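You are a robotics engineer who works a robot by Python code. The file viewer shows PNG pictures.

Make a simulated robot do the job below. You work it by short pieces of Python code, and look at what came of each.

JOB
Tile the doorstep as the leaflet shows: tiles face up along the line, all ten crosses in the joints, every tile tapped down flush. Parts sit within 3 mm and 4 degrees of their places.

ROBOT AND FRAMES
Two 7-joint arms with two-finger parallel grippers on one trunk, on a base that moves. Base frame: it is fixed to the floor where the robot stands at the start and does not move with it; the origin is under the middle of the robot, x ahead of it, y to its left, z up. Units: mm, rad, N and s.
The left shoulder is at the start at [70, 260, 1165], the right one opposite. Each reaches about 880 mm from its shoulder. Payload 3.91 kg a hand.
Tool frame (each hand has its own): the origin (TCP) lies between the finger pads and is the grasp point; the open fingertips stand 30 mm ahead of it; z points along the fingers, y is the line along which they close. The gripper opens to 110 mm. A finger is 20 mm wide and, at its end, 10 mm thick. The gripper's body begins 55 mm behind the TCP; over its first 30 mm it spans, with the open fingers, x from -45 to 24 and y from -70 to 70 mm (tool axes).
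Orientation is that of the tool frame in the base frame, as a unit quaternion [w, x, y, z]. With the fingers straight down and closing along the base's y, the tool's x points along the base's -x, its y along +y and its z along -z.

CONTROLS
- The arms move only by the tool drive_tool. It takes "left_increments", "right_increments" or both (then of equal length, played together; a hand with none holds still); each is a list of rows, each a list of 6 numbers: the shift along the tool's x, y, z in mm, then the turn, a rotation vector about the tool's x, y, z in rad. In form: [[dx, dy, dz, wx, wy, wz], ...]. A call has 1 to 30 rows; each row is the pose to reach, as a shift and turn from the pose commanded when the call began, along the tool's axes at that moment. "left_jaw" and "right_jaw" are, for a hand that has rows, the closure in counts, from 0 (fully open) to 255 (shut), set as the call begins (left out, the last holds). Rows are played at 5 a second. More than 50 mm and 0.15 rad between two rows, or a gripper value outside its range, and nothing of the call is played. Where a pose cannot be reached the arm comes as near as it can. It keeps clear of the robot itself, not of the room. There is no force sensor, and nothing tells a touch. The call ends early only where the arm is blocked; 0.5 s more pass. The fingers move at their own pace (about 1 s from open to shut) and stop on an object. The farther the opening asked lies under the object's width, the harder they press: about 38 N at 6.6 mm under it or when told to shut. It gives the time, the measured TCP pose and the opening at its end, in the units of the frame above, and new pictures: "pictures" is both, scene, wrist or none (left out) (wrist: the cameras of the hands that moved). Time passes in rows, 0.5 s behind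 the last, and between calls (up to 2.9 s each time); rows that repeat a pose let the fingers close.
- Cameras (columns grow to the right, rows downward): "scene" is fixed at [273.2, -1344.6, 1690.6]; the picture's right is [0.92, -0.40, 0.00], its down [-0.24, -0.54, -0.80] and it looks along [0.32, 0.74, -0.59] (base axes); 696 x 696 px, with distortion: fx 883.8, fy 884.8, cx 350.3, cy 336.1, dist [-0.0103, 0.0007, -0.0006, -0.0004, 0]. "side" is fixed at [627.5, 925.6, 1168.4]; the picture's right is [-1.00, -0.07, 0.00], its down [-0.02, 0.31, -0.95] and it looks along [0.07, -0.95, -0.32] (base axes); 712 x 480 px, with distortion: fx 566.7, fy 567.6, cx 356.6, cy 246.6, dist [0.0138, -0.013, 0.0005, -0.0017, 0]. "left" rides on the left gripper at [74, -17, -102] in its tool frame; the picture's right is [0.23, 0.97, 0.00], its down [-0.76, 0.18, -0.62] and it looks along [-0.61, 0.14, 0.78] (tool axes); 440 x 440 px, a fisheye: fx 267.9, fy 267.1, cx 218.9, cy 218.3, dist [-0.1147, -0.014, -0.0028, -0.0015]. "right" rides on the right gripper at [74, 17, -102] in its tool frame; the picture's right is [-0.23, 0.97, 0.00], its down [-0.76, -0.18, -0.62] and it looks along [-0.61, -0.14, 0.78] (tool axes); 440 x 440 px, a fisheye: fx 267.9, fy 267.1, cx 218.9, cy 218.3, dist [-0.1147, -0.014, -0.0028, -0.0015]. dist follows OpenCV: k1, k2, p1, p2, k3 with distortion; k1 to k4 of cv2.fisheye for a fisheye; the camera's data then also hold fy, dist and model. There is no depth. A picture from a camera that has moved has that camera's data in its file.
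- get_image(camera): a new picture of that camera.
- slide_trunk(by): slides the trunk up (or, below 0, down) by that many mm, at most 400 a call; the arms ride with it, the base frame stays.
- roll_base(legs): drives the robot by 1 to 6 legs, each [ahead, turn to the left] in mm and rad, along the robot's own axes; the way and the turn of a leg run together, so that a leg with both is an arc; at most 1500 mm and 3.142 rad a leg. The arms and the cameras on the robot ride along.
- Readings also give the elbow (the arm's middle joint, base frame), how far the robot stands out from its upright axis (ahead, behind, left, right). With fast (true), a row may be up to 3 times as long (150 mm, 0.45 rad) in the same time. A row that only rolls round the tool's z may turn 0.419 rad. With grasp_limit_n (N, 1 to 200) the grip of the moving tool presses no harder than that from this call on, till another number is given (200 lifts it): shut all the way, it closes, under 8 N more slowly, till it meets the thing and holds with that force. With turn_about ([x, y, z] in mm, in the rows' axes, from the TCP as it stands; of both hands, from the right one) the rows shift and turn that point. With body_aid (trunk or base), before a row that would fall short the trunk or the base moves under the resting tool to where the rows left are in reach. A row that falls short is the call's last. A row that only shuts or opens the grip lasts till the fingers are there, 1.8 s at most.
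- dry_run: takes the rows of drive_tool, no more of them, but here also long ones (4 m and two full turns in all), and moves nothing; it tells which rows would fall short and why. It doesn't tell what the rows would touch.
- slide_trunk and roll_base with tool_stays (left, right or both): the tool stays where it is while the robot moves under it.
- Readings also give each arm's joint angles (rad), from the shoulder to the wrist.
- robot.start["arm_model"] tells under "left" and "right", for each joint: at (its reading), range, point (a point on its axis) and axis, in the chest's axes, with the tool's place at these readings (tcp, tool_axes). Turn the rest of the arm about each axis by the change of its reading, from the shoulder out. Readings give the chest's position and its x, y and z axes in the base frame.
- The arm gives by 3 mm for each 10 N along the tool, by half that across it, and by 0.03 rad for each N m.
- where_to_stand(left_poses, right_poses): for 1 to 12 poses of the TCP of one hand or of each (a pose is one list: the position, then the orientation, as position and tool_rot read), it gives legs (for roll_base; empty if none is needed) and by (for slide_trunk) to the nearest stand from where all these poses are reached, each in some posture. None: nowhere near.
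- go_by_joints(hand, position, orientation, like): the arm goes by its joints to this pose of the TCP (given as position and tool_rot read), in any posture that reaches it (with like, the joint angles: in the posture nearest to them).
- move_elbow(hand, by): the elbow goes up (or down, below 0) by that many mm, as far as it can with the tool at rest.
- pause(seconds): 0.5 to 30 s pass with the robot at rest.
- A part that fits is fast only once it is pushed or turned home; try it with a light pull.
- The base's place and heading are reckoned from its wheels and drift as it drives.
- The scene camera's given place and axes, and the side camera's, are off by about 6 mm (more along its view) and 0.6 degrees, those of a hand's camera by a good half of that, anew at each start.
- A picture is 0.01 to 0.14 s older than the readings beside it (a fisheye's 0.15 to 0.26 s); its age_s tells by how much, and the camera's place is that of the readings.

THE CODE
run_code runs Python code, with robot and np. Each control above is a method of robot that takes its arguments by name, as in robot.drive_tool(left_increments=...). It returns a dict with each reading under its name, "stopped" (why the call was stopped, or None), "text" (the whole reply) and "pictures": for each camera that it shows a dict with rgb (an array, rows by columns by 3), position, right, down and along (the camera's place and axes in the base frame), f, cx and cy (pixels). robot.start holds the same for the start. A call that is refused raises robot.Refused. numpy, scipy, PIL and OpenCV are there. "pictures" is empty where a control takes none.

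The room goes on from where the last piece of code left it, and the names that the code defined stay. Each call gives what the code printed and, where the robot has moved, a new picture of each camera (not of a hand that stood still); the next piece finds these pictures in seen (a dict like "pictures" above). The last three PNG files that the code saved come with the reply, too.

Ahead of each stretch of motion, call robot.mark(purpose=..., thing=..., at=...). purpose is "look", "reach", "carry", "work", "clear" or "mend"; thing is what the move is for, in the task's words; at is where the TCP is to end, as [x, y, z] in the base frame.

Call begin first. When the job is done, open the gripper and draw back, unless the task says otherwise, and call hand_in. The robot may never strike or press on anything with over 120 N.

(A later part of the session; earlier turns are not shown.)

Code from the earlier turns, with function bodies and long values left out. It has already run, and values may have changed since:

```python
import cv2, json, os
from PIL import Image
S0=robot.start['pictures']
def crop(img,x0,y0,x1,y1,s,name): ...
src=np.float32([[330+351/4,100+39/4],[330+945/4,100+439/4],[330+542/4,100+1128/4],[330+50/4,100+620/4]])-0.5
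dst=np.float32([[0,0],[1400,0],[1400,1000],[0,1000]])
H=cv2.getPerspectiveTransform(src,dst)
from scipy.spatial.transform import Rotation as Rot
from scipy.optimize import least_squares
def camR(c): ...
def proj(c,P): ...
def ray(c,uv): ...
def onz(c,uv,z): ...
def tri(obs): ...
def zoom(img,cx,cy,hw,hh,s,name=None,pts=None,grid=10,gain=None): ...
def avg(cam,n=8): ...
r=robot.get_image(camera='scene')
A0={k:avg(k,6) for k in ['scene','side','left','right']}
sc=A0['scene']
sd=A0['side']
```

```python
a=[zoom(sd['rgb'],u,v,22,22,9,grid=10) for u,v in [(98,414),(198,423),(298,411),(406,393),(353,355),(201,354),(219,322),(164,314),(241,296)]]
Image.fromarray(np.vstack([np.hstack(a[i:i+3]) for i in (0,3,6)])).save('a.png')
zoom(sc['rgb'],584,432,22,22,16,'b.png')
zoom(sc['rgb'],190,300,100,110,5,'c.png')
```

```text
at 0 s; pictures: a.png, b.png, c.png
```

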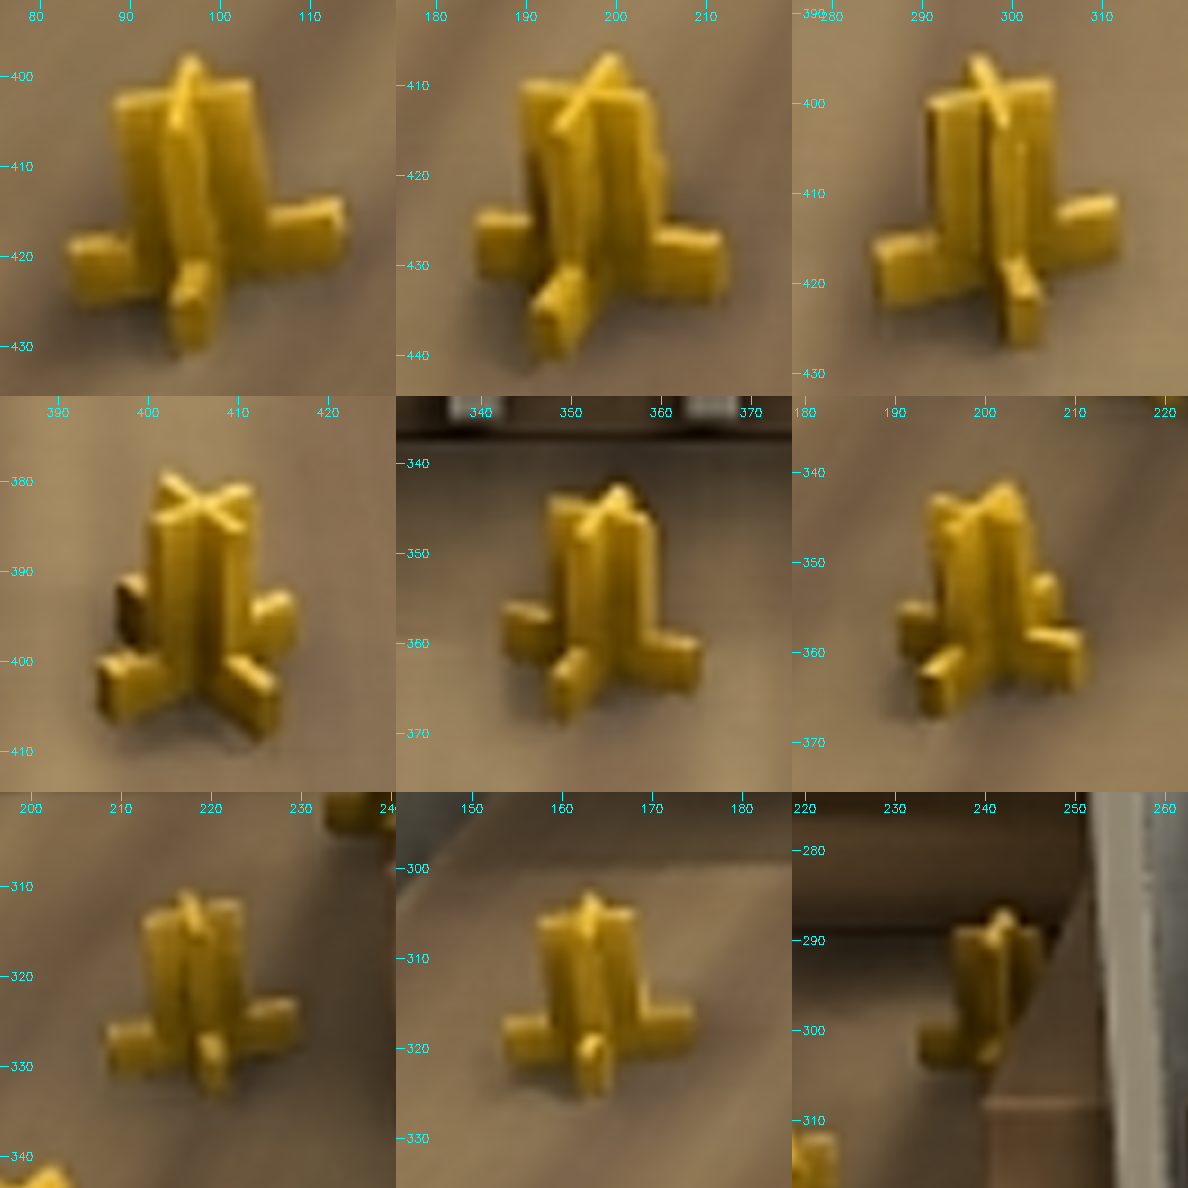

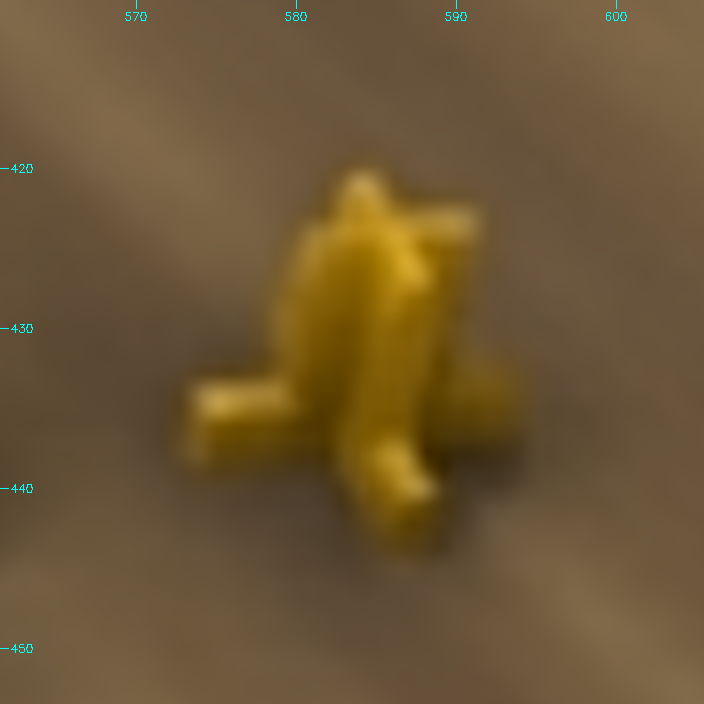

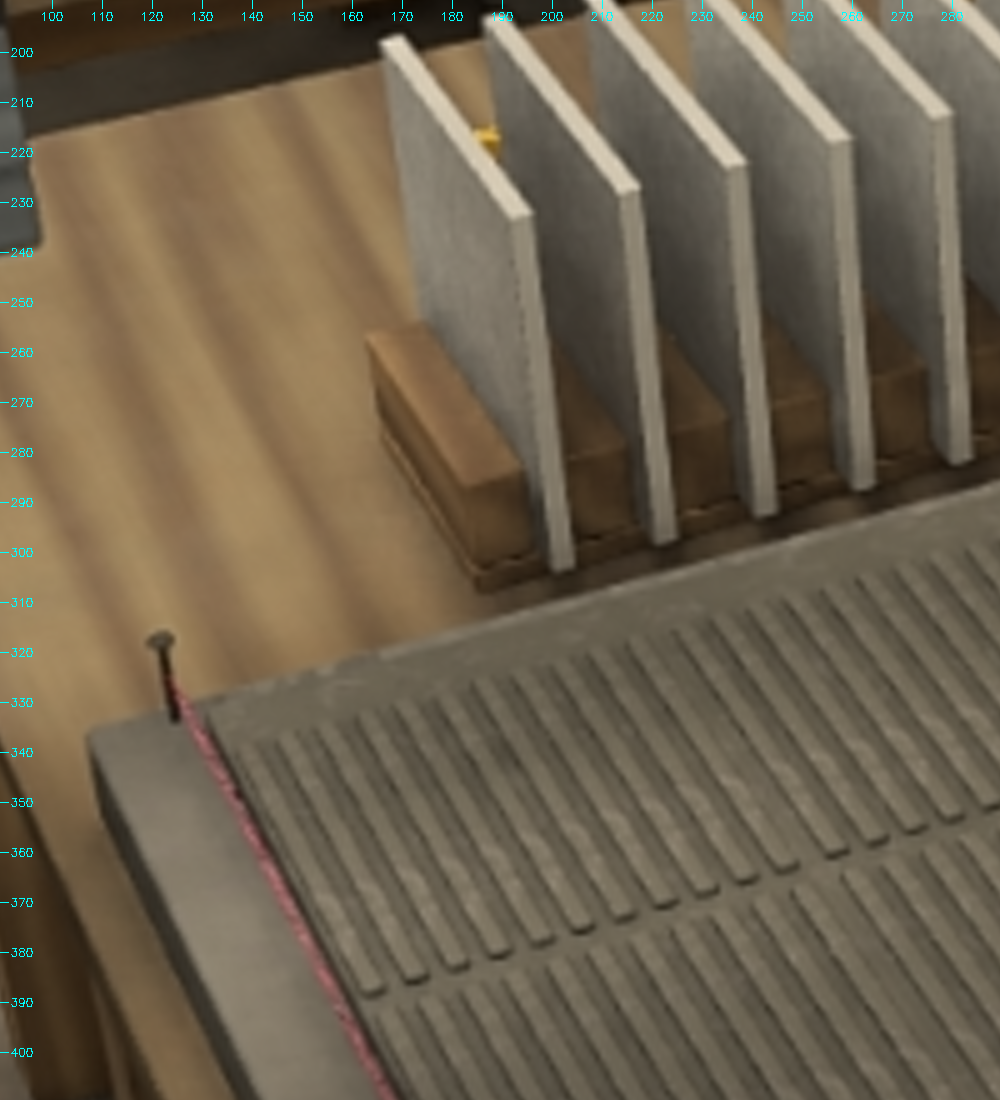

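```python
from scipy.ndimage import map_coordinates, gaussian_filter, gaussian_filter1d
def Rz(a): return Rot.from_rotvec([0,0,a]).as_matrix()
def Rx(a): return Rot.from_rotvec([a,0,0]).as_matrix()
def Ry(a): return Rot.from_rotvec([0,a,0]).as_matrix()
def adj(c,d):
    c=dict(c); R=camR(c)@Rot.from_rotvec(d[3:6]).as_matrix().T
    c['position']=np.array(c['position'])+d[:3]; c['right'],c['down'],c['along']=R; return c
pts_sc={(0,0,'nr'):(575.6,610.2),(0,0,'fr'):(625.8,586.6),(0,0,'nl'):(502.5,523.8),(0,0,'fl'):(549.5,504),
(0,1,'nr'):(500,520.7),(0,1,'fr'):(546.8,501),(0,1,'nl'):(440,449),(0,1,'fl'):(483,433.3),
(0,2,'nr'):(438,446.6),(0,2,'fr'):(481,430.7),(0,2,'nl'):(387,387),(0,2,'fl'):(428,373),
(0,3,'nr'):(385,385),(0,3,'fr'):(426,371.3),(0,3,'nl'):(342,334.2),(0,3,'fl'):(381,322.3),
(0,4,'nr'):(340,332.7),(0,4,'fr'):(379.3,320.5),(0,4,'nl'):(303.8,288.8),(0,4,'fl'):(340.3,278.5),
(1,0,'fl'):(499.5,524.8),(1,0,'fr'):(572.3,611.7),(1,0,'nr'):(464,664),(1,0,'nl'):(398,567.3),
(2,0,'fl'):(394.3,569),(2,0,'fr'):(460,666),(2,0,'nl'):(281.6,615.5)}
pts_sd={(0,0,'fr'):(327,170.8),(0,0,'nr'):(350.3,170.8),(1,0,'fr'):(352,170.8),(1,0,'nr'):(399.7,170.7),(2,0,'fr'):(401.3,170.6),(2,0,'nr'):(447.5,170.5),
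(2,0,'nl'):(455.3,180.5),(2,0,'fl'):(404.7,180.6),(1,0,'nl'):(402.8,180.6),(1,0,'fl'):(351.7,180.7),(0,2,'fl'):(317.3,207.3)}
def corner(i,j,k,P,T,Wh):
    J=P-T
    xn=J/2-i*P; xf=xn+(Wh if i==0 else T); yr=J/2+(j-1)*P; yl=yr+T
    return np.array([xn if k[0]=='n' else xf, yr if k[1]=='r' else yl,0])
rk_sc={(0,1):(168,197.6),(0,-1):(193.5,232.5),(7,1):(305,168),(7,-1):(337,198.5),(1,-1):(215.3,227.3),(2,-1):(236.5,222),(3,-1):(257.6,217.2),(4,-1):(277.8,212.4)}
rk_sd={(0,1):(451,239.8),(0,-1):(438,211.7),(1,1):(422.3,239.8),(1,-1):(413.7,211.6),(2,1):(394.3,239.8),(2,-1):(389.3,211.6),(3,1):(366.2,239.8),(3,-1):(365,211.6),(4,1):(338,239.8),(5,1):(310,239.8),(7,1):(253,239.5)}
def res(x):
    ox,oy,yaw,zt,P,T,Wh,rx,ry,ryaw,rz,rp=x[:12]; c1=adj(sc,x[12:18]); c2=adj(sd,x[18:24]); r=[]
    for c,D in((c1,pts_sc),(c2,pts_sd)):
        W=np.array([corner(*k,P,T,Wh) for k in D])@Rz(yaw).T+[ox,oy,zt]; r+=list(((proj(c,W)-np.array(list(D.values())))/0.3).ravel())
    for c,D in((c1,rk_sc),(c2,rk_sd)):
        W=np.array([[k[0]*rp,k[1]*T/2,0] for k in D])@Rz(ryaw).T+[rx,ry,rz]; r+=list(((proj(c,W)-np.array(list(D.values())))/0.4).ravel())
    r+=list(x[12:15]/5)+list(x[15:18]/0.006)+list(x[18:21]/5)+list(x[21:24]/0.006)
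    return np.array(r)
x0=np.r_[750,-720,0.07,820,152,148,72,552,70,0.07,922,40,np.zeros(12)]
s=least_squares(res,x0,x_scale='jac'); np.set_printoptions(precision=4); print(s.x, np.sqrt(np.mean(s.fun**2)))
print(np.sqrt(np.diag(np.linalg.inv(s.jac.T@s.jac))))
X0=s.x.copy(); SC=adj(sc,X0[12:18]); SD=adj(sd,X0[18:24])
np.set_printoptions(precision=2)
print('legs on floor',onz(SC,[(100,411),(143,504)],0))
print('slab corner',tri([(SC,(107,337)),(SD,(534.3,269.3))]), tri([(SC,(109.5,353)),(SD,(532.3,288))]))
print('nail',tri([(SC,(121.7,317.7)),(SD,(518.5,249.7))]),tri([(SC,(124.5,333.7)),(SD,(517,266.3))]))
print('bed corner',tri([(SC,(131,332)),(SD,(511,258))]))
```

```text
[ 756.0566 -706.1587    0.0632  821.117   155.1203  149.5398   74.0849  550.9112   82.9326    0.0582  922.7131   39.9622   -0.0828   -0.1434   -0.6757
    0.0041    0.0006    0.0025    0.0824    0.1428    0.6767    0.0044   -0.0024   -0.0023] 0.724750732632636
[4.0037 3.9888 0.0026 4.2377 0.4962 0.4923 0.3189 3.684  3.9392 0.0033 3.9405 0.1468 4.5631 4.9358 3.7827 0.0008 0.0013 0.0025 4.5631 4.9358 3.7826 0.0012
 0.0015 0.0026]
legs on floor [[369.29 726.46   0.  ]
 [403.57 316.49   0.  ]]
slab corner (array([370.01, -62.96, 798.04]), [[-0.3, -0.0], [-0.3, 0.0]]) (array([369.81, -60.63, 762.15]), [[0.3, -0.0], [0.3, -0.0]])
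nail (array([399.96, -68.44, 833.4 ]), [[0.0, -0.0], [0.0, -0.0]]) (array([399.56, -69.47, 800.79]), [[0.1, -0.0], [0.0, -0.0]])
bed corner (array([408.87, -84.23, 811.5 ]), [[-0.1, 0.0], [-0.1, 0.0]])
at 0 s; pictures: none, as the robot has not moved
```

```python
ZT=762.
tops=[(96.5,401.7),(197.3,410.7),(297.8,398.5),(406,382.3),(353.7,345),(199.5,344.2),(218,313),(163.3,305),(241.7,288.7)]
feet=[(99,422),(198.5,431),(298.7,418.5),(405.4,401.5),(353.5,362),(201,360.5),(219,328.5),(164.3,320.3),(242.5,303.5)]
for t,f in zip(tops,feet):
    p=onz(SD,f,ZT)[0]; r=ray(SD,t)[0]; k=(p[1]-SD['position'][1])/r[1]; print(p, SD['position']+k*r)
print('c10',onz(SC,(584,437),ZT),onz(SC,(585.5,423.5),ZT+28))
print('mallet',onz(SC,[(503,438),(547,423)],ZT+24),onz(SC,[(535,443),(635,551)],ZT+18))
print('table edge',onz(SC,[(42,230),(98,340),(250,696)],ZT),onz(SD,[(690,478),(535,282),(0,462),(165,280)],ZT),onz(SC,[(340,164),(580,370),(696,490)],ZT))
print('leaflet',tri([(SC,(417.5,109.5)),(SD,(183.0,108.3))]),tri([(SC,(566,209.5)),(SD,(235.5,93.5))]), onz(SC,[(342,255),(465,381.5)],800))
print('base',onz(SC,[(0,497),(60,505),(100,560),(100,590),(60,665),(0,685)],300))
zoom(sd['rgb'],580,120,132,120,5,'a.png',grid=20)
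zoom(sc['rgb'],100,130,100,130,5,'b.png',grid=20)
for y in (100,150,200):
    r=ray(SD,[(660,160),(675,20),(712,178),(665,168)]); k=(y-SD['position'][1])/r[:,1]; print(SD['position']+k[:,None]*r)
```

```text
[968.16 379.92 762.  ] [967.02 379.92 789.64]
[846.17 389.55 762.  ] [845.09 389.55 789.11]
[735.59 359.36 762.  ] [735.71 359.36 789.36]
[609.01 316.74 762.  ] [608.96 316.74 789.27]
[680.33 225.43 762.  ] [679.95 225.43 788.66]
[895.19 234.19 762.  ] [895.   234.19 787.68]
[899.27 135.57 762.  ] [898.71 135.57 788.78]
[996.56 112.07 762.  ] [995.16 112.07 789.15]
[886.85  39.8  762.  ] [886.39  39.8  789.74]
c10 [[ 997.89 -564.72  762.  ]] [[ 995.82 -564.16  790.  ]]
mallet [[ 866.71 -538.4   786.  ]
 [ 945.79 -536.3   786.  ]] [[ 908.84 -561.56  780.  ]
 [ 916.21 -788.65  780.  ]]
table edge [[ 320.66  430.91  762.  ]
 [ 358.01  -14.04  762.  ]
 [ 391.56 -774.47  762.  ]] [[ 322.29  432.53  762.  ]
 [ 358.53  -90.9   762.  ]
 [1038.26  453.22  762.  ]
 [1062.98  -58.53  762.  ]] [[1027.21  475.17  762.  ]
 [1089.4  -424.08  762.  ]
 [1079.79 -721.91  762.  ]]
leaflet (array([ 976.48,   -9.98, 1086.54]), [[0.1, -0.2], [0.2, 0.2]]) (array([1003.85, -427.62, 1085.03]), [[-0.2, 0.3], [-0.1, -0.2]]) [[ 842.2    23.07  800.  ]
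 [ 870.73 -413.37  800.  ]]
base [[ 103.8   162.55  300.  ]
 [ 218.34   88.3   300.  ]
 [ 268.93  -92.78  300.  ]
 [ 255.45 -165.73  300.  ]
 [ 160.17 -300.66  300.  ]
 [  58.32 -299.51  300.  ]]
[[ 253.71  100.   1027.92]
 [ 264.5   100.   1211.69]
 [ 178.17  100.   1003.06]
 [ 245.    100.   1016.63]]
[[ 276.34  150.   1036.47]
 [ 286.49  150.   1209.11]
 [ 205.38  150.   1013.11]
 [ 268.16  150.   1025.86]]
[[ 298.98  200.   1045.02]
 [ 308.47  200.   1206.53]
 [ 232.59  200.   1023.16]
 [ 291.33  200.   1035.1 ]]
at 0 s; pictures: a.png, b.png
```

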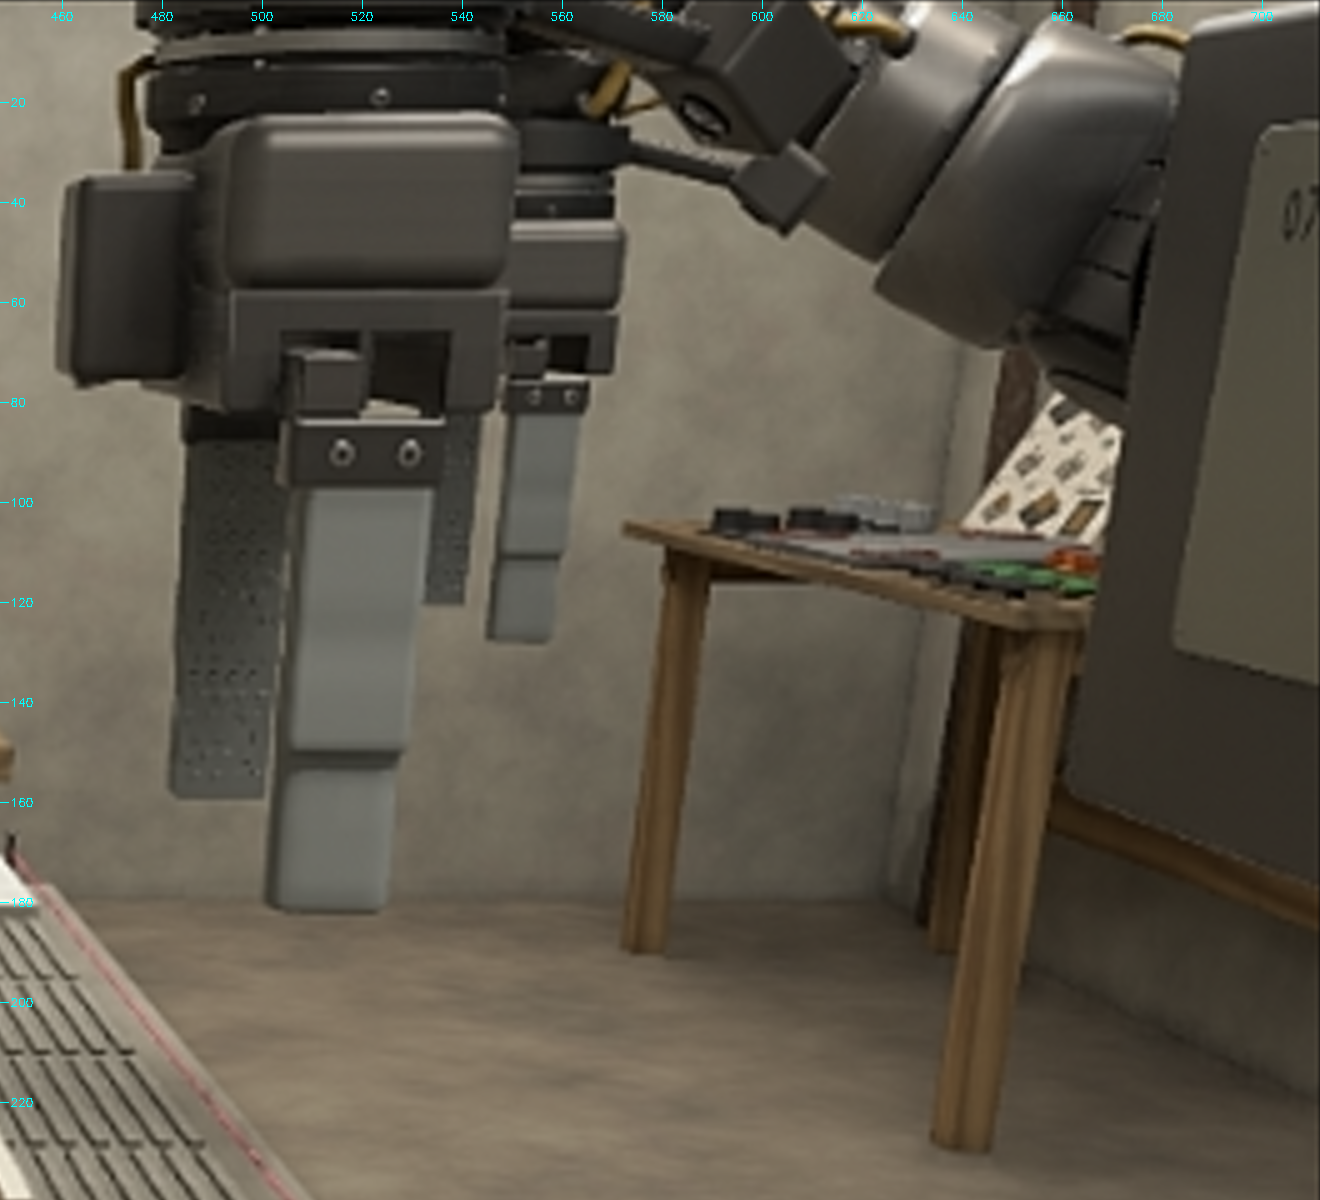

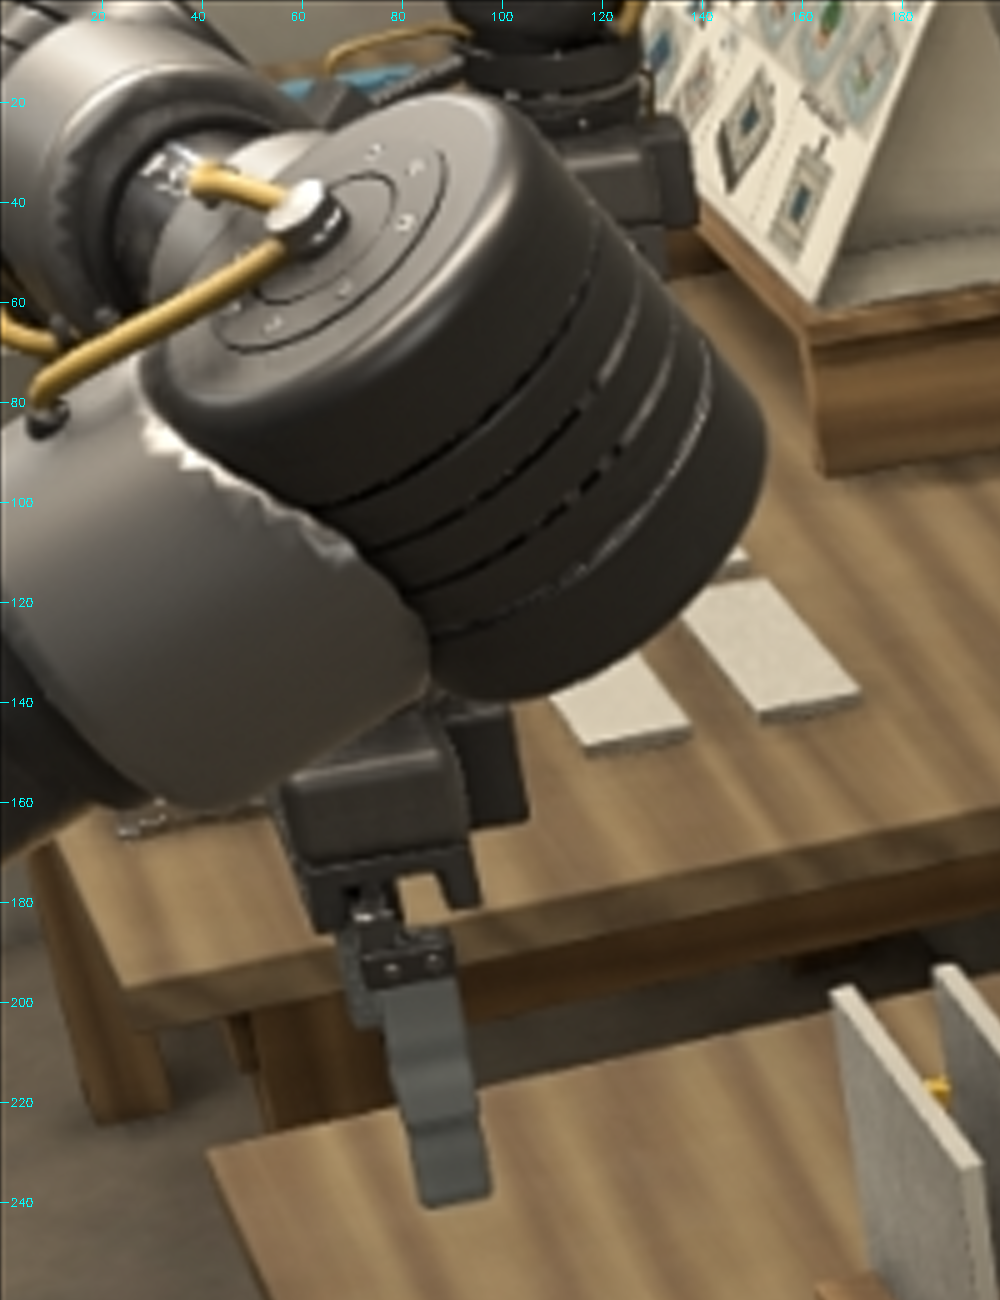

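```python
AM=robot.start['arm_model']
def rotm(a,t):
    K=np.array([[0,-a[2],a[1]],[a[2],0,-a[0]],[-a[1],a[0],0]]); return np.eye(3)+np.sin(t)*K+(1-np.cos(t))*K@K
ARM={h:dict(at=np.array(m['at']),rng=np.array(m['range']),pt=np.array(m['point']),ax=np.array(m['axis'])/np.linalg.norm(m['axis'],axis=1)[:,None],tcp=np.array(m['tcp']),R=Rot.from_matrix(np.array(m['tool_axes']).T).as_matrix()) for h,m in AM.items()}
def fk(h,q):
    m=ARM[h]; R=np.eye(3); t=np.zeros(3); P=[];A=[]
    for i in range(7):
        P.append(R@m['pt'][i]+t); A.append(R@m['ax'][i])
        Ri=rotm(m['ax'][i],q[i]-m['at'][i]); t=R@(m['pt'][i]-Ri@m['pt'][i])+t; R=R@Ri
    return R@m['tcp']+t,R@m['R'],np.array(P),np.array(A)
for h in ARM:
    p,R,P,A=fk(h,np.zeros(7)); print(h,p);print(R);print(np.c_[P,A])
def qR(q): return Rot.from_quat([q[1],q[2],q[3],q[0]]).as_matrix()
def Rq(R):
    q=Rot.from_matrix(R).as_quat(); return [float(q[3]),float(q[0]),float(q[1]),float(q[2])]
def pose(p,R): return [float(v) for v in p]+Rq(R)
Rd=np.diag([-1.,1,-1])
print(robot.where_to_stand(left_poses=[pose([968,380,810],Rd),pose([996,112,810],Rd)])['text'])
print(robot.where_to_stand(left_poses=[pose([968,380,810],Rd@Ry(-0.7)),pose([996,112,810],Rd@Ry(-0.7)),pose([756,-706,860],Rz(-0.72)@Rd@Ry(-0.7))])['text'])
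print(robot.where_to_stand(right_poses=[pose([996,-565,810],Rd),pose([912,-720,790],Rd)])['text'])
print(Rd@Ry(-0.7))
```

```text
left [  70.09  260.05 -877.9 ]
[[-1.  0.  0.]
 [ 0.  1.  0.]
 [-0.  0. -1.]]
[[  69.8   187.7     0.1     0.     -1.     -0.  ]
 [  69.79  260.      0.11    1.     -0.      0.  ]
 [  69.83  260.04 -113.4    -0.     -0.      1.  ]
 [ 100.91  260.05 -378.31    0.     -1.     -0.  ]
 [  70.    260.11 -610.39    1.      0.      0.  ]
 [  69.97  260.05 -687.9    -0.     -1.     -0.  ]
 [  69.98  260.05 -742.9    -0.     -0.      1.  ]]
right [  69.84 -260.16 -877.84]
[[-1.  0.  0.]
 [ 0.  1.  0.]
 [-0.  0. -1.]]
[[  69.8  -187.9     0.1     0.     -1.     -0.  ]
 [  69.81 -260.3     0.09   -1.      0.     -0.  ]
 [  69.81 -260.24 -113.42    0.      0.     -1.  ]
 [ 100.84 -260.25 -378.25   -0.     -1.     -0.  ]
 [  69.84 -260.18 -610.31   -1.      0.     -0.  ]
 [  69.81 -260.21 -687.84   -0.     -1.     -0.  ]
 [  69.83 -260.18 -742.84    0.      0.     -1.  ]]
legs: [[300.0, 0.0], [0.0, -0.524]]
by: 0.0
legs: [[0.0, -0.644], [375.0, 0.0], [0.0, 0.12]]
by: -100.0
legs: [[0.0, -0.38], [403.9, 0.0], [0.0, 0.642]]
by: 0.0
[[-0.76  0.    0.64]
 [ 0.    1.    0.  ]
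 [-0.64  0.   -0.76]]
at 0 s; pictures: scene, side
```

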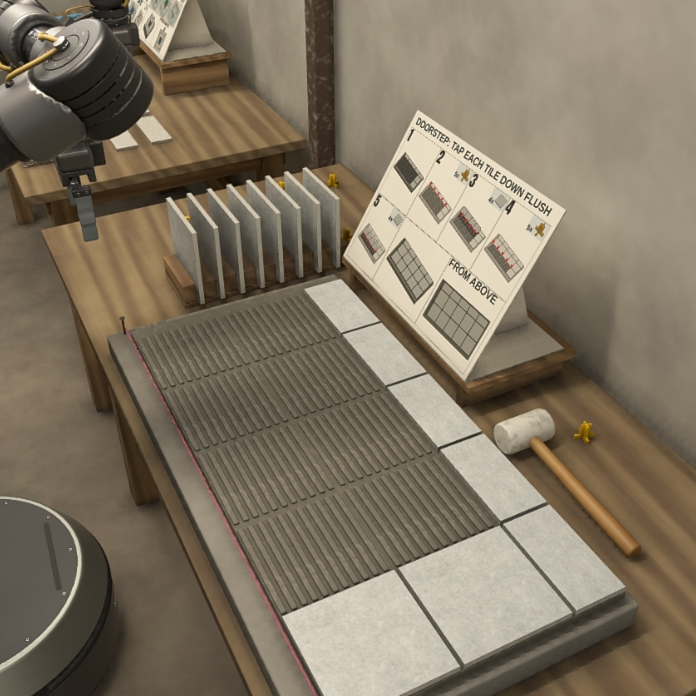

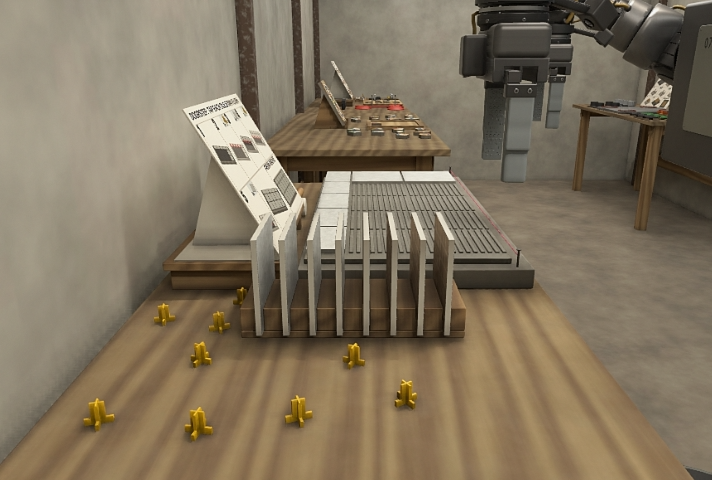

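```python
from scipy.spatial import ConvexHull
def boxpts(lo,hi): return np.array([[x,y,z] for x in(lo[0],hi[0]) for y in(lo[1],hi[1]) for z in(lo[2],hi[2])],float)
def cross_parts(sh):
    L,hf,t,Ls,H,tt=sh; parts=[]
    for k in (0,1):
        R=Rz(k*np.pi/2)
        parts.append(boxpts([-L,-t/2,0],[L,t/2,hf])@R.T)
        parts.append(np.vstack([boxpts([-Ls,-t/2,0],[Ls,t/2,H-4]),boxpts([-Ls,-tt/2,H-1],[Ls,tt/2,H])])@R.T)
    return parts
def sdf_parts(c,parts,U,V):
    out=np.full(U.shape,1e9)
    for P in parts:
        eq=ConvexHull(proj(c,P)).equations
        out=np.minimum(out,np.max(eq[:,0,None,None]*U+eq[:,1,None,None]*V+eq[:,2,None,None],0))
    return out
def cover(c,parts,box,ss=3,blur=0.6):
    u0,v0,u1,v1=box
    U,V=np.meshgrid(u0+(np.arange((u1-u0)*ss)+0.5)/ss-0.5,v0+(np.arange((v1-v0)*ss)+0.5)/ss-0.5)
    a=np.clip(0.5-sdf_parts(c,parts,U,V)*ss,0,1)
    a=gaussian_filter(a,blur*ss); return a.reshape(v1-v0,ss,u1-u0,ss).mean((1,3))
def yellow(img):
    im=img.astype(float); return 1-im[...,2]/np.maximum(0.5*(im[...,0]+im[...,1]),8)
CR0=np.array([[968.2,379.9],[846.2,389.6],[735.6,359.4],[609,316.7],[680.3,225.4],[895.2,234.2],[899.3,135.6],[996.6,112.1],[886.9,39.8],[997,-564.5]])
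def fitcross(c,xy,z,sh,yaws=np.radians([0,22,45,68]),hw=24,blur=0.6):
    u,v=proj(c,[xy[0],xy[1],z+12])[0].round().astype(int); box=(u-hw,v-hw,u+hw,v+hw)
    Y=yellow(c['rgb'][box[1]:box[3],box[0]:box[2]]); bg=np.median(Y); fg=np.percentile(Y,97); a=np.clip((Y-bg)/(fg-bg)*1.15-0.05,0,1)
    f=lambda x,sh=sh:(cover(c,[P@Rz(x[2]).T+[x[0],x[1],z] for P in cross_parts(sh)],box,blur=blur)-a).ravel()
    best=min((least_squares(f,[xy[0],xy[1],y],x_scale=[1,1,0.1],diff_step=None,max_nfev=25) for y in yaws),key=lambda s:s.cost)
    return best.x,best.cost,f,a,box
sh=[16,8,4,8,28,1.5]; FC=[]
for i,xy in enumerate(CR0):
    x,cst,f,a,box=fitcross(SD if i<9 else SC,xy,ZT,sh,hw=22 if i<4 else 16); FC.append((x,f)); print(i,x[:2],(np.degrees(x[2])+45)%90-45,cst)
idx=[0,1,2,3,4,5]
def g(x): return np.concatenate([FC[i][1](x[6+3*k:9+3*k],x[:6]) for k,i in enumerate(idx)])
s=least_squares(g,np.r_[sh,np.concatenate([FC[i][0] for i in idx])],x_scale='jac',max_nfev=20); print(s.x[:6],s.cost)
print('string',tri([(SC,(123.2,325)),(SD,(517.7,253.8))]))
for uv in [(300,660),(245,562),(160,394)]:
    print([ ((onz(SC,uv,z)[0]-[X0[0],X0[1],0])@Rz(X0[2])).round(1) for z in (820,825)])
```

```text
0 [967.56 381.01] 18.529858516442474 9.503923702706466
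1 [845.45 391.3 ] -6.210573203902875 9.297419789642262
2 [735.84 361.61] 23.315972600132667 9.947826309533017
3 [609.13 319.11] 37.59009780367498 12.256602730458429
4 [680.45 228.45] -19.525560193560036 11.664926342128268
5 [893.98 237.98] -17.44934169709347 7.56476210028367
6 [897.98 138.79] 24.765930394092223 6.1943363991115055
7 [995.28 115.02] 15.642067788510147 6.221879623114962
8 [890.36  32.5 ] 40.095211690033864 34.29032057912059
9 [ 996.16 -565.3 ] -15.29978662689092 6.232421835982365
[15.63  5.92  4.07  7.84 26.23  3.47] 44.30211832314595
string (array([399.28, -75.46, 823.05]), [[-0.1, 0.0], [-0.1, 0.0]])
[array([-311.9,  -64.7,  820. ]), array([-313.2,  -67.9,  825. ])]
[array([-316.2,   91. ,  820. ]), array([-317.4,   87. ,  825. ])]
[array([-313.8,  451.6,  820. ]), array([-314.9,  445.6,  825. ])]
at 0 s; pictures: none, as the robot has not moved
```

```python
import time
def vR(axis,a):
    a=np.asarray(a,float); c,s=np.cos(a),np.sin(a); R=np.zeros(a.shape+(3,3)); i,j,k={'x':(0,1,2),'y':(1,2,0),'z':(2,0,1)}[axis]
    R[...,i,i]=1;R[...,j,j]=c;R[...,k,k]=c;R[...,j,k]=-s;R[...,k,j]=s; return R
LIM=ARM['left']['rng']
Q7=np.radians(np.arange(-171,172,3.)); Q6=np.linspace(-2.0,2.0,41)
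_R76=np.swapaxes(vR('z',Q7),-1,-2)[:,None]@np.swapaxes(vR('y',-Q6),-1,-2)[None]
La=np.hypot(31,378.3);Lb=np.hypot(31,232.1);Aa=np.arctan2(31,378.3);Ab=np.arctan2(31,232.1)
def _geo(v):
    d=np.linalg.norm(v,axis=-1); cs=(d*d-La*La-Lb*Lb)/(2*La*Lb); q4=np.arccos(np.clip(cs,-1,1))+Aa+Ab
    ux=31+(-31*np.cos(q4)+378.3*np.sin(q4)); uz=232.1+(31*np.sin(q4)+378.3*np.cos(q4))
    return q4,ux,uz,cs
def ik_all(h,p,R):
    "p,R in chest frame -> q, elbow, K, W for every solution"
    sg=1 if h=='left' else -1; S=np.array([69.8,260.1*sg,0]); W=p-190*R[:,2]; G=R@Rd.T
    w=G.T@(S-W); v=np.einsum('abji,j->abi',_R76,w)-[0,0,77.5]
    q4,ux,uz,cs=_geo(v); f=v[...,0]-ux
    i,j=np.nonzero((f[:,:-1]*f[:,1:]<0)&(np.minimum(cs[:,:-1],cs[:,1:])<1))
    if len(i)==0: return None
    q7=Q7[i]; q6=Q6[j]+0.1*f[i,j]/(f[i,j]-f[i,j+1])
    F=G@np.swapaxes(vR('z',q7),-1,-2)@np.swapaxes(vR('y',-q6),-1,-2)
    K=W+F[:,:,2]*77.5; v=np.einsum('aji,aj->ai',F,S-K); q4,ux,uz,cs=_geo(v)
    a5=np.arctan2(v[:,1]*np.sign(uz),v[:,2]*np.sign(uz)); F4=F@np.swapaxes(vR('x',a5),-1,-2); E=K+F4@np.array([31,0,232.1])
    F3=F4@np.swapaxes(vR('y',-q4),-1,-2); e=Rot.from_matrix(F3).as_euler('YXZ')
    out=[]
    for alt in(0,1):
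        a,b,c=e.T
        if alt: a,b,c=a+np.pi,np.pi-b,c+np.pi
        wr=lambda x,m:(x-m+np.pi)%(2*np.pi)-np.pi+m
        q=np.c_[wr(-a,0.9),wr(sg*b,1.0),wr(sg*c,0),q4,sg*a5,q6,q7]
        mg=np.minimum(q-LIM[:,0],LIM[:,1]-q).min(1); ok=(mg>0)&(cs<1)
        out.append(np.c_[q,E,K,mg][ok])
    o=np.vstack(out)
    return o if len(o) else None
t0=time.time()
for h in ARM:
    p,R,P,A=fk(h,ARM[h]['at']); o=ik_all(h,p,R); k=np.argmin(np.abs(o[:,:7]-ARM[h]['at']).sum(1)); print(len(o),o[k],ARM[h]['at'],fk(h,o[k,:7])[0]-p)
print(time.time()-t0, os.cpu_count())
for P in ([1300,0,900],[1100,-400,900],[1200,-400,1100]):
    print(P,robot.where_to_stand(left_poses=[pose(P,Rd)])['text'].replace('\n',' '))
```

```text
7 [  2.33   0.67  -2.22   1.7   -1.37   0.56   2.46 308.24 475.4  203.06 490.52 330.1  180.86   0.09] [ 2.28  0.69 -2.12  1.68 -1.46  0.52  2.44] [ 0.44 -0.76 -0.08]
Traceback (most recent call last):
  File "code10", line 38, in <module>
    p,R,P,A=fk(h,ARM[h]['at']); o=ik_all(h,p,R); k=np.argmin(np.abs(o[:,:7]-ARM[h]['at']).sum(1)); print(len(o),o[k],ARM[h]['at'],fk(h,o[k,:7])[0]-p)
                                                                    ~^^^^^^
TypeError: 'NoneType' object is not subscriptable
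at 0 s; pictures: none, as the robot has not moved
```

```python
def ik_sw(h,p,R,n=120):
    "solutions by elbow swivel round the shoulder-wrist line"
    sg=1 if h=='left' else -1; S=np.array([69.8,260.1*sg,0]); W=p-190*R[:,2]; G=R@Rd.T
    D=np.linalg.norm(W-S)
    if D>692 or D<120: return None
    u=(W-S)/D; e1=np.cross(u,[0,0,1.]); e1/=np.linalg.norm(e1)+1e-12; e2=np.cross(u,e1)
    ph=np.linspace(-np.pi,np.pi,n,endpoint=False); out=[]
    # arm shape as function of q5: solve q4 for the distance D
    q5=np.linspace(-1.46,1.46,41); 
    wf=np.stack([-31+0*q5,77.5*np.sin(q5),-232.1-77.5*np.cos(q5)],1)   # wrist from elbow, forearm frame
    Lp=np.hypot(wf[:,0],wf[:,2]); cs=(D*D-wf[:,1]**2-La*La-Lp*Lp)/(2*La*Lp); good=np.abs(cs)<1
    q4=np.arccos(np.clip(cs,-1,1))+Aa+np.arctan2(31,-wf[:,2])
    R4=vR('y',-q4); wu=np.array([31,0,-378.3])+np.einsum('aij,aj->ai',R4,wf); wu/=np.linalg.norm(wu,axis=1)[:,None]
    a6=np.einsum('aij,aj->ai',R4,np.stack([0*q5,np.cos(q5),np.sin(q5)],1))
    b1=a6-(a6*wu).sum(1)[:,None]*wu; nb=np.linalg.norm(b1,axis=1); b1/=nb[:,None]; b2=np.cross(wu,b1); ca=(a6*wu).sum(1)
    z=R[:,2]; A_=nb*(z@e1); B_=nb*(z@e2); C_=-ca*(z@u); m=np.hypot(A_,B_); good&=np.abs(C_)<m
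    if not good.any(): return None
    for s in(1,-1):
        ph=np.arctan2(B_,A_)+s*np.arccos(np.clip(C_/np.maximum(m,1e-9),-1,1))
        c1=np.cos(ph)[:,None]*e1+np.sin(ph)[:,None]*e2; c2=np.cross(u,c1)
        F3=u[None,:,None]*wu[:,None,:]+c1[:,:,None]*b1[:,None,:]+c2[:,:,None]*b2[:,None,:]
        F5=F3@R4@vR('x',q5); M=np.swapaxes(F5,1,2)@G
        q6=-np.arctan2(M[:,0,2],M[:,2,2]); q7=np.arctan2(M[:,1,0],M[:,1,1])
        E=S+F3@np.array([31,0,-378.3]); K=W+F5[:,:,2]*77.5
        b=-np.arcsin(np.clip(F3[:,1,2],-1,1)); a=np.arctan2(F3[:,0,2],F3[:,2,2]); c=np.arctan2(F3[:,1,0],F3[:,1,1])
        for alt in(0,1):
            if alt: a,b,c=a+np.pi,np.pi-b,c+np.pi
            wr=lambda x,m:(x-m+np.pi)%(2*np.pi)-np.pi+m
            q=np.c_[wr(-a,0.9),wr(sg*b,1.0),wr(sg*c,0),q4,sg*q5,q6,q7]
            mg=np.minimum(q-LIM[:,0],LIM[:,1]-q).min(1); ok=(mg>0)&good
            out.append(np.c_[q,E,K,mg][ok])
    o=np.vstack(out); return o if len(o) else None
t0=time.time()
for h in ARM:
    p,R,P,A=fk(h,ARM[h]['at']); o=ik_sw(h,p,R); k=np.argmin(np.abs(o[:,:7]-ARM[h]['at']).sum(1)); print(len(o),o[k],ARM[h]['at'],np.abs([fk(h,q[:7])[0]-p for q in o]).max())
print(time.time()-t0, os.cpu_count())
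print(o)
for P in ([1300,0,900],[1100,-400,900],[1200,-400,1100]):
    print(P,robot.where_to_stand(left_poses=[pose(P,Rd)])['text'].replace('\n',' '))
```

```text
18 [  2.28   0.69  -2.12   1.68  -1.46   0.52   2.44 313.51 481.19 189.2  492.97 330.94 182.3    0.01] [ 2.28  0.69 -2.12  1.68 -1.46  0.52  2.44] 0.3731578508262885
18 [   2.07    0.36   -1.45    2.29   -1.46    0.54    2.72  388.24 -363.62  178.75  330.6  -136.74  172.89    0.01] [ 2.07  0.36 -1.45  2.29 -1.46  0.54 -2.72] 0.31960443709901654
0.02323746681213379 2
[[   2.8     0.01   -2.56    2.29   -0.22    0.55    2.71  219.33 -245.03  348.55  330.1  -137.69  172.37    0.  ]
 [   2.78    0.04   -2.51    2.29   -0.29    0.55    2.71  228.18 -258.75  344.94  330.09 -137.64  172.38    0.06]
 [   2.75    0.08   -2.45    2.29   -0.36    0.55    2.71  237.43 -271.9   340.34  330.09 -137.59  172.39    0.11]
 [   2.71    0.12   -2.39    2.29   -0.44    0.55    2.71  247.04 -284.42  334.77  330.09 -137.54  172.4     0.17]
 [   2.68    0.15   -2.34    2.29   -0.51    0.55    2.71  256.94 -296.23  328.25  330.09 -137.49  172.42    0.22]
 [   2.64    0.19   -2.28    2.29   -0.58    0.55    2.71  267.09 -307.27  320.82  330.1  -137.44  172.44    0.22]
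 [   2.6     0.22   -2.21    2.29   -0.66    0.55    2.71  277.43 -317.49  312.52  330.12 -137.38  172.46    0.22]
 [   2.56    0.25   -2.15    2.29   -0.73    0.55    2.71  287.91 -326.83  303.4   330.14 -137.33  172.48    0.22]
 [   2.52    0.27   -2.09    2.29   -0.8     0.55    2.71  298.47 -335.24  293.49  330.16 -137.27  172.51    0.22]
 [   2.48    0.29   -2.02    2.29   -0.88    0.55    2.72  309.06 -342.68  282.85  330.19 -137.21  172.54    0.22]
 [   2.43    0.31   -1.95    2.29   -0.95    0.55    2.72  319.63 -349.11  271.54  330.22 -137.15  172.58    0.22]
 [   2.38    0.33   -1.88    2.29   -1.02    0.55    2.72  330.11 -354.49  259.61  330.26 -137.09  172.61    0.22]
 [   2.33    0.34   -1.81    2.29   -1.09    0.55    2.72  340.46 -358.8   247.13  330.3  -137.04  172.65    0.22]
 [   2.28    0.35   -1.74    2.29   -1.17    0.55    2.72  350.61 -362.02  234.16  330.35 -136.98  172.69    0.22]
 [   2.23    0.36   -1.67    2.29   -1.24    0.55    2.72  360.52 -364.11  220.76  330.4  -136.92  172.74    0.22]
 [   2.18    0.36   -1.6     2.29   -1.31    0.54    2.72  370.12 -365.08  207.02  330.46 -136.86  172.78    0.15]
 [   2.12    0.36   -1.53    2.29   -1.39    0.54    2.72  379.38 -364.92  192.99  330.53 -136.8   172.83    0.08]
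 [   2.07    0.36   -1.45    2.29   -1.46    0.54    2.72  388.24 -363.62  178.75  330.6  -136.74  172.89    0.01]]
[1300, 0, 900] legs: None by: None
[1100, -400, 900] legs: [[0.0, -0.951], [645.2, 0.0], [0.0, 0.689]] by: 0.0
[1200, -400, 1100] legs: None by: None
at 0 s; pictures: scene, side
```

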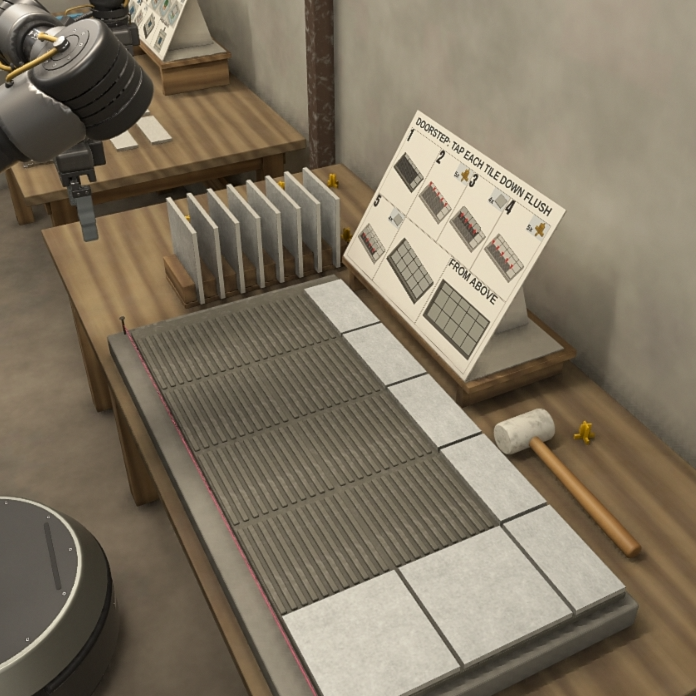

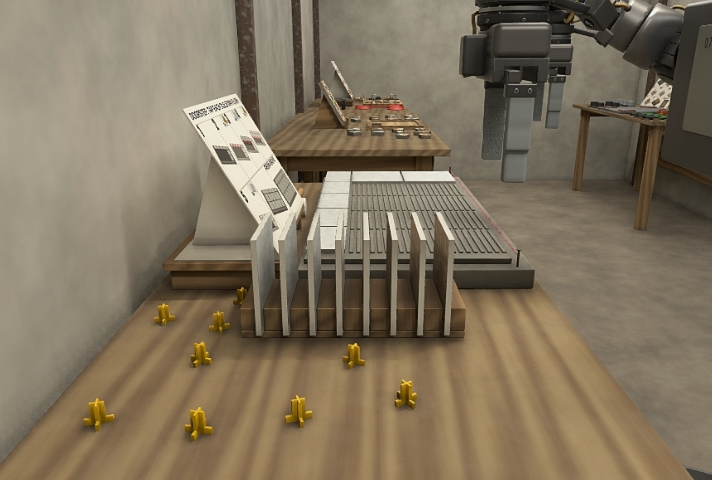

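```python
_ik=ik_sw
def ik(h,p,R):
    o=_ik(h,p,R)
    if o is not None and h=='right': o[:,6]*=-1
    return o
STEP=dict(o=np.array([X0[0],X0[1],0.]),yaw=X0[2],zt=X0[3])
def S2W(p): return np.asarray(p,float)@Rz(STEP['yaw']).T+STEP['o']
def W2S(p): return (np.asarray(p,float)-STEP['o'])@Rz(STEP['yaw'])
RACK=dict(o=np.array([X0[7],X0[8],0.]),yaw=X0[9],zt=X0[10])
def boxd(P,c,R,hs):
    q=np.abs((P-c)@R)-hs; return np.linalg.norm(np.maximum(q,0),axis=-1)+np.minimum(q.max(-1),0)
def room(tiles=range(8)):
    B=[(np.array([720,-400,381.]),Rz(0.05),np.array([352,850,381.])),
       (S2W([-133,258,791]),Rz(STEP['yaw']),np.array([213,410,31.])),
       (RACK['o']+Rz(RACK['yaw'])@[140,0,782],Rz(RACK['yaw']),np.array([168,66,21.]))]
    for i in tiles: B.append((RACK['o']+Rz(RACK['yaw'])@[40*i,0,847.5],Rz(RACK['yaw']),np.array([4,75,75.])))
    Rl=Rz(0.065)@Ry(np.arctan2(134,286)); B.append((np.array([925,-205,945.])+Rl@[12,0,0],Rl,np.array([14,215,160.])))
    B.append((np.array([965,-190,783.]),Rz(0.065),np.array([112,222,22.])))
    B.append((np.array([1190,0,1000.]),Rz(0.05),np.array([100,2000,1000.])))
    return B
def roomd(P,B): return np.min([boxd(P,*b) for b in B],0)
CH=(np.array([-10,0,-40.]),np.eye(3),np.array([141,175,145.]))
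def arm_clear(h,o,W,Rc,pc,B):
    sg=1 if h=='left' else -1; S=np.array([69.8,260.1*sg,0]); E=o[:,7:10];K=o[:,10:13]
    P=np.stack([S+(E-S)*0.45,S+(E-S)*0.7,E,E+(K-E)*0.35,E+(K-E)*0.7,K,K*0+W],1); rad=np.array([58,58,72,55,50,52,50])
    dc=(boxd(P,*CH)-rad).min(1); dr=(roomd(P@Rc.T+pc,B)-rad).min(1); return dc,dr
def hand_pts(w=110):
    g=[[x,y,z] for x in(-45,-10,24) for y in(-70,-35,0,35,70) for z in(-55,-85,-115)]
    g+=[[x,y,z] for x in(55,75,95) for y in(-38,0,38) for z in(-88,-125)]+[[-62,y,z] for y in(-40,0,40) for z in(-68,-110)]
    return np.array(g,float)
HP=hand_pts()
def check(h,p,R,st,B,full=False):
    Rc=Rz(st[2]); pc=np.array([st[0],st[1],st[3]]); pl=(p-pc)@Rc; Rl=Rc.T@R
    o=ik(h,pl,Rl)
    if o is None: return -1 if not full else (-1,None)
    W=pl-190*Rl[:,2]; dc,dr=arm_clear(h,o,W,Rc,pc,B); dh=boxd(HP@Rl.T+pl,*CH).min()
    sg=1 if h=='left' else -1; reach=(686-np.linalg.norm(W-[69.8,260.1*sg,0]))/150
    sc_=np.minimum(np.minimum(np.minimum(o[:,13],reach),np.minimum(dc,dh)/150),dr/150); k=np.argmax(sc_)
    return sc_[k] if not full else (sc_[k],o[k,:7],dc[k],dr[k],reach*150)
def toolR(az,tilt,flip):
    "fingers lean by tilt toward azimuth az; closing axis level; flip=0: camera on the lower/near side"
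    R=Rz(az)@Rd@Ry(-tilt); return R@Rz(np.pi) if flip else R
def tile_tool(g,up):
    z=np.array([np.cos(g),-np.sin(g),0]); y=np.array([0,0,1. if up else -1]); return np.c_[np.cross(y,z),y,z]
def lay_pose(i,j,al,g,up,al_tool=None):
    Rt=Rz(STEP['yaw'])@Ry(al); far=S2W([-2.5-155*i,77.5+155*j,815]); p=far+Rt@[-155,0,4]
    return p,Rz(STEP['yaw'])@Ry(al if al_tool is None else al_tool)@tile_tool(g,up)
def rack_pose(k,g,up):
    Rt=Rz(RACK['yaw']+np.pi)@Ry(np.pi/2); return RACK['o']+Rz(RACK['yaw'])@[40*k,0,RACK['zt']+5],Rt@tile_tool(g,up)
print(rack_pose(0,0.5,1)[1], (Rz(RACK['yaw']+np.pi)@Ry(np.pi/2))[:,2])
CY=np.radians([18.5,-6.2,23.3,37.6,-19.5,-17.4,24.8,15.6,-5,-15.3])
B8=room(); B0=room([])
def eval_tiles(st):
    out={}
    for i in(0,1):
        for j in range(4):
            best=(-9,)
            for g in np.radians([-20,0,20,40,55]):
                for up in(0,1):
                    k=7-j if i==0 else 3-j
                    s=min(check('left',*lay_pose(i,j,0.55,g,up),st,B0),check('left',*lay_pose(i,j,0.12,g,up,0.8),st,B0))
                    if s>best[0]:
                        p,R=rack_pose(k,g,up); s=min(s,check('left',p,R,st,B0),check('left',p+[0,0,50],R,st,B0))
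                    if s>best[0]: best=(round(s,2),round(np.degrees(g)),up)
            out[i,j]=best
    return out
t0=time.time()
for st in [(300,-225,-0.52,1165),(230,-360,0.06,1165),(230,-360,0.06,1300),(150,-350,0,1200),(150,-300,-0.4,1200)]:
    print(st,list(eval_tiles(st).values()))
print(time.time()-t0)
```

```text
[[ 0.05 -1.   -0.03]
 [-0.88 -0.06  0.48]
 [-0.48  0.   -0.88]] [-1.   -0.06  0.  ]
(300, -225, -0.52, 1165) [(np.float64(0.16), 55, 0), (np.float64(0.12), 55, 0), (-1, -20, 0), (-1, -20, 0), (-1, -20, 0), (-1, -20, 0), (-1, -20, 0), (-1, -20, 0)]
(230, -360, 0.06, 1165) [(np.float64(0.05), 40, 1), (np.float64(0.15), 20, 1), (np.float64(0.05), 20, 0), (-1, -20, 0), (-1, -20, 0), (np.float64(-0.3), 40, 0), (np.float64(-0.73), 0, 1), (-1, -20, 0)]
(230, -360, 0.06, 1300) [(np.float64(-0.03), 55, 1), (np.float64(0.18), 20, 0), (np.float64(0.23), 20, 0), (np.float64(0.22), 0, 1), (np.float64(-0.29), 40, 0), (np.float64(0.01), 40, 1), (np.float64(0.15), 20, 1), (np.float64(0.12), 0, 1)]
(150, -350, 0, 1200) [(np.float64(0.18), 55, 1), (np.float64(0.23), 20, 1), (np.float64(0.21), 20, 0), (np.float64(0.08), 0, 1), (-1, -20, 0), (np.float64(0.01), 40, 0), (np.float64(-0.28), 20, 1), (-1, -20, 0)]
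(150, -300, -0.4, 1200) [(np.float64(0.37), 40, 1), (np.float64(0.33), 40, 0), (np.float64(0.12), 55, 1), (np.float64(0.08), 55, 1), (np.float64(0.14), 40, 0), (np.float64(0.1), 55, 1), (np.float64(-0.38), 20, 0), (-1, -20, 0)]
3.2747175693511963
at 0 s; pictures: none, as the robot has not moved
```

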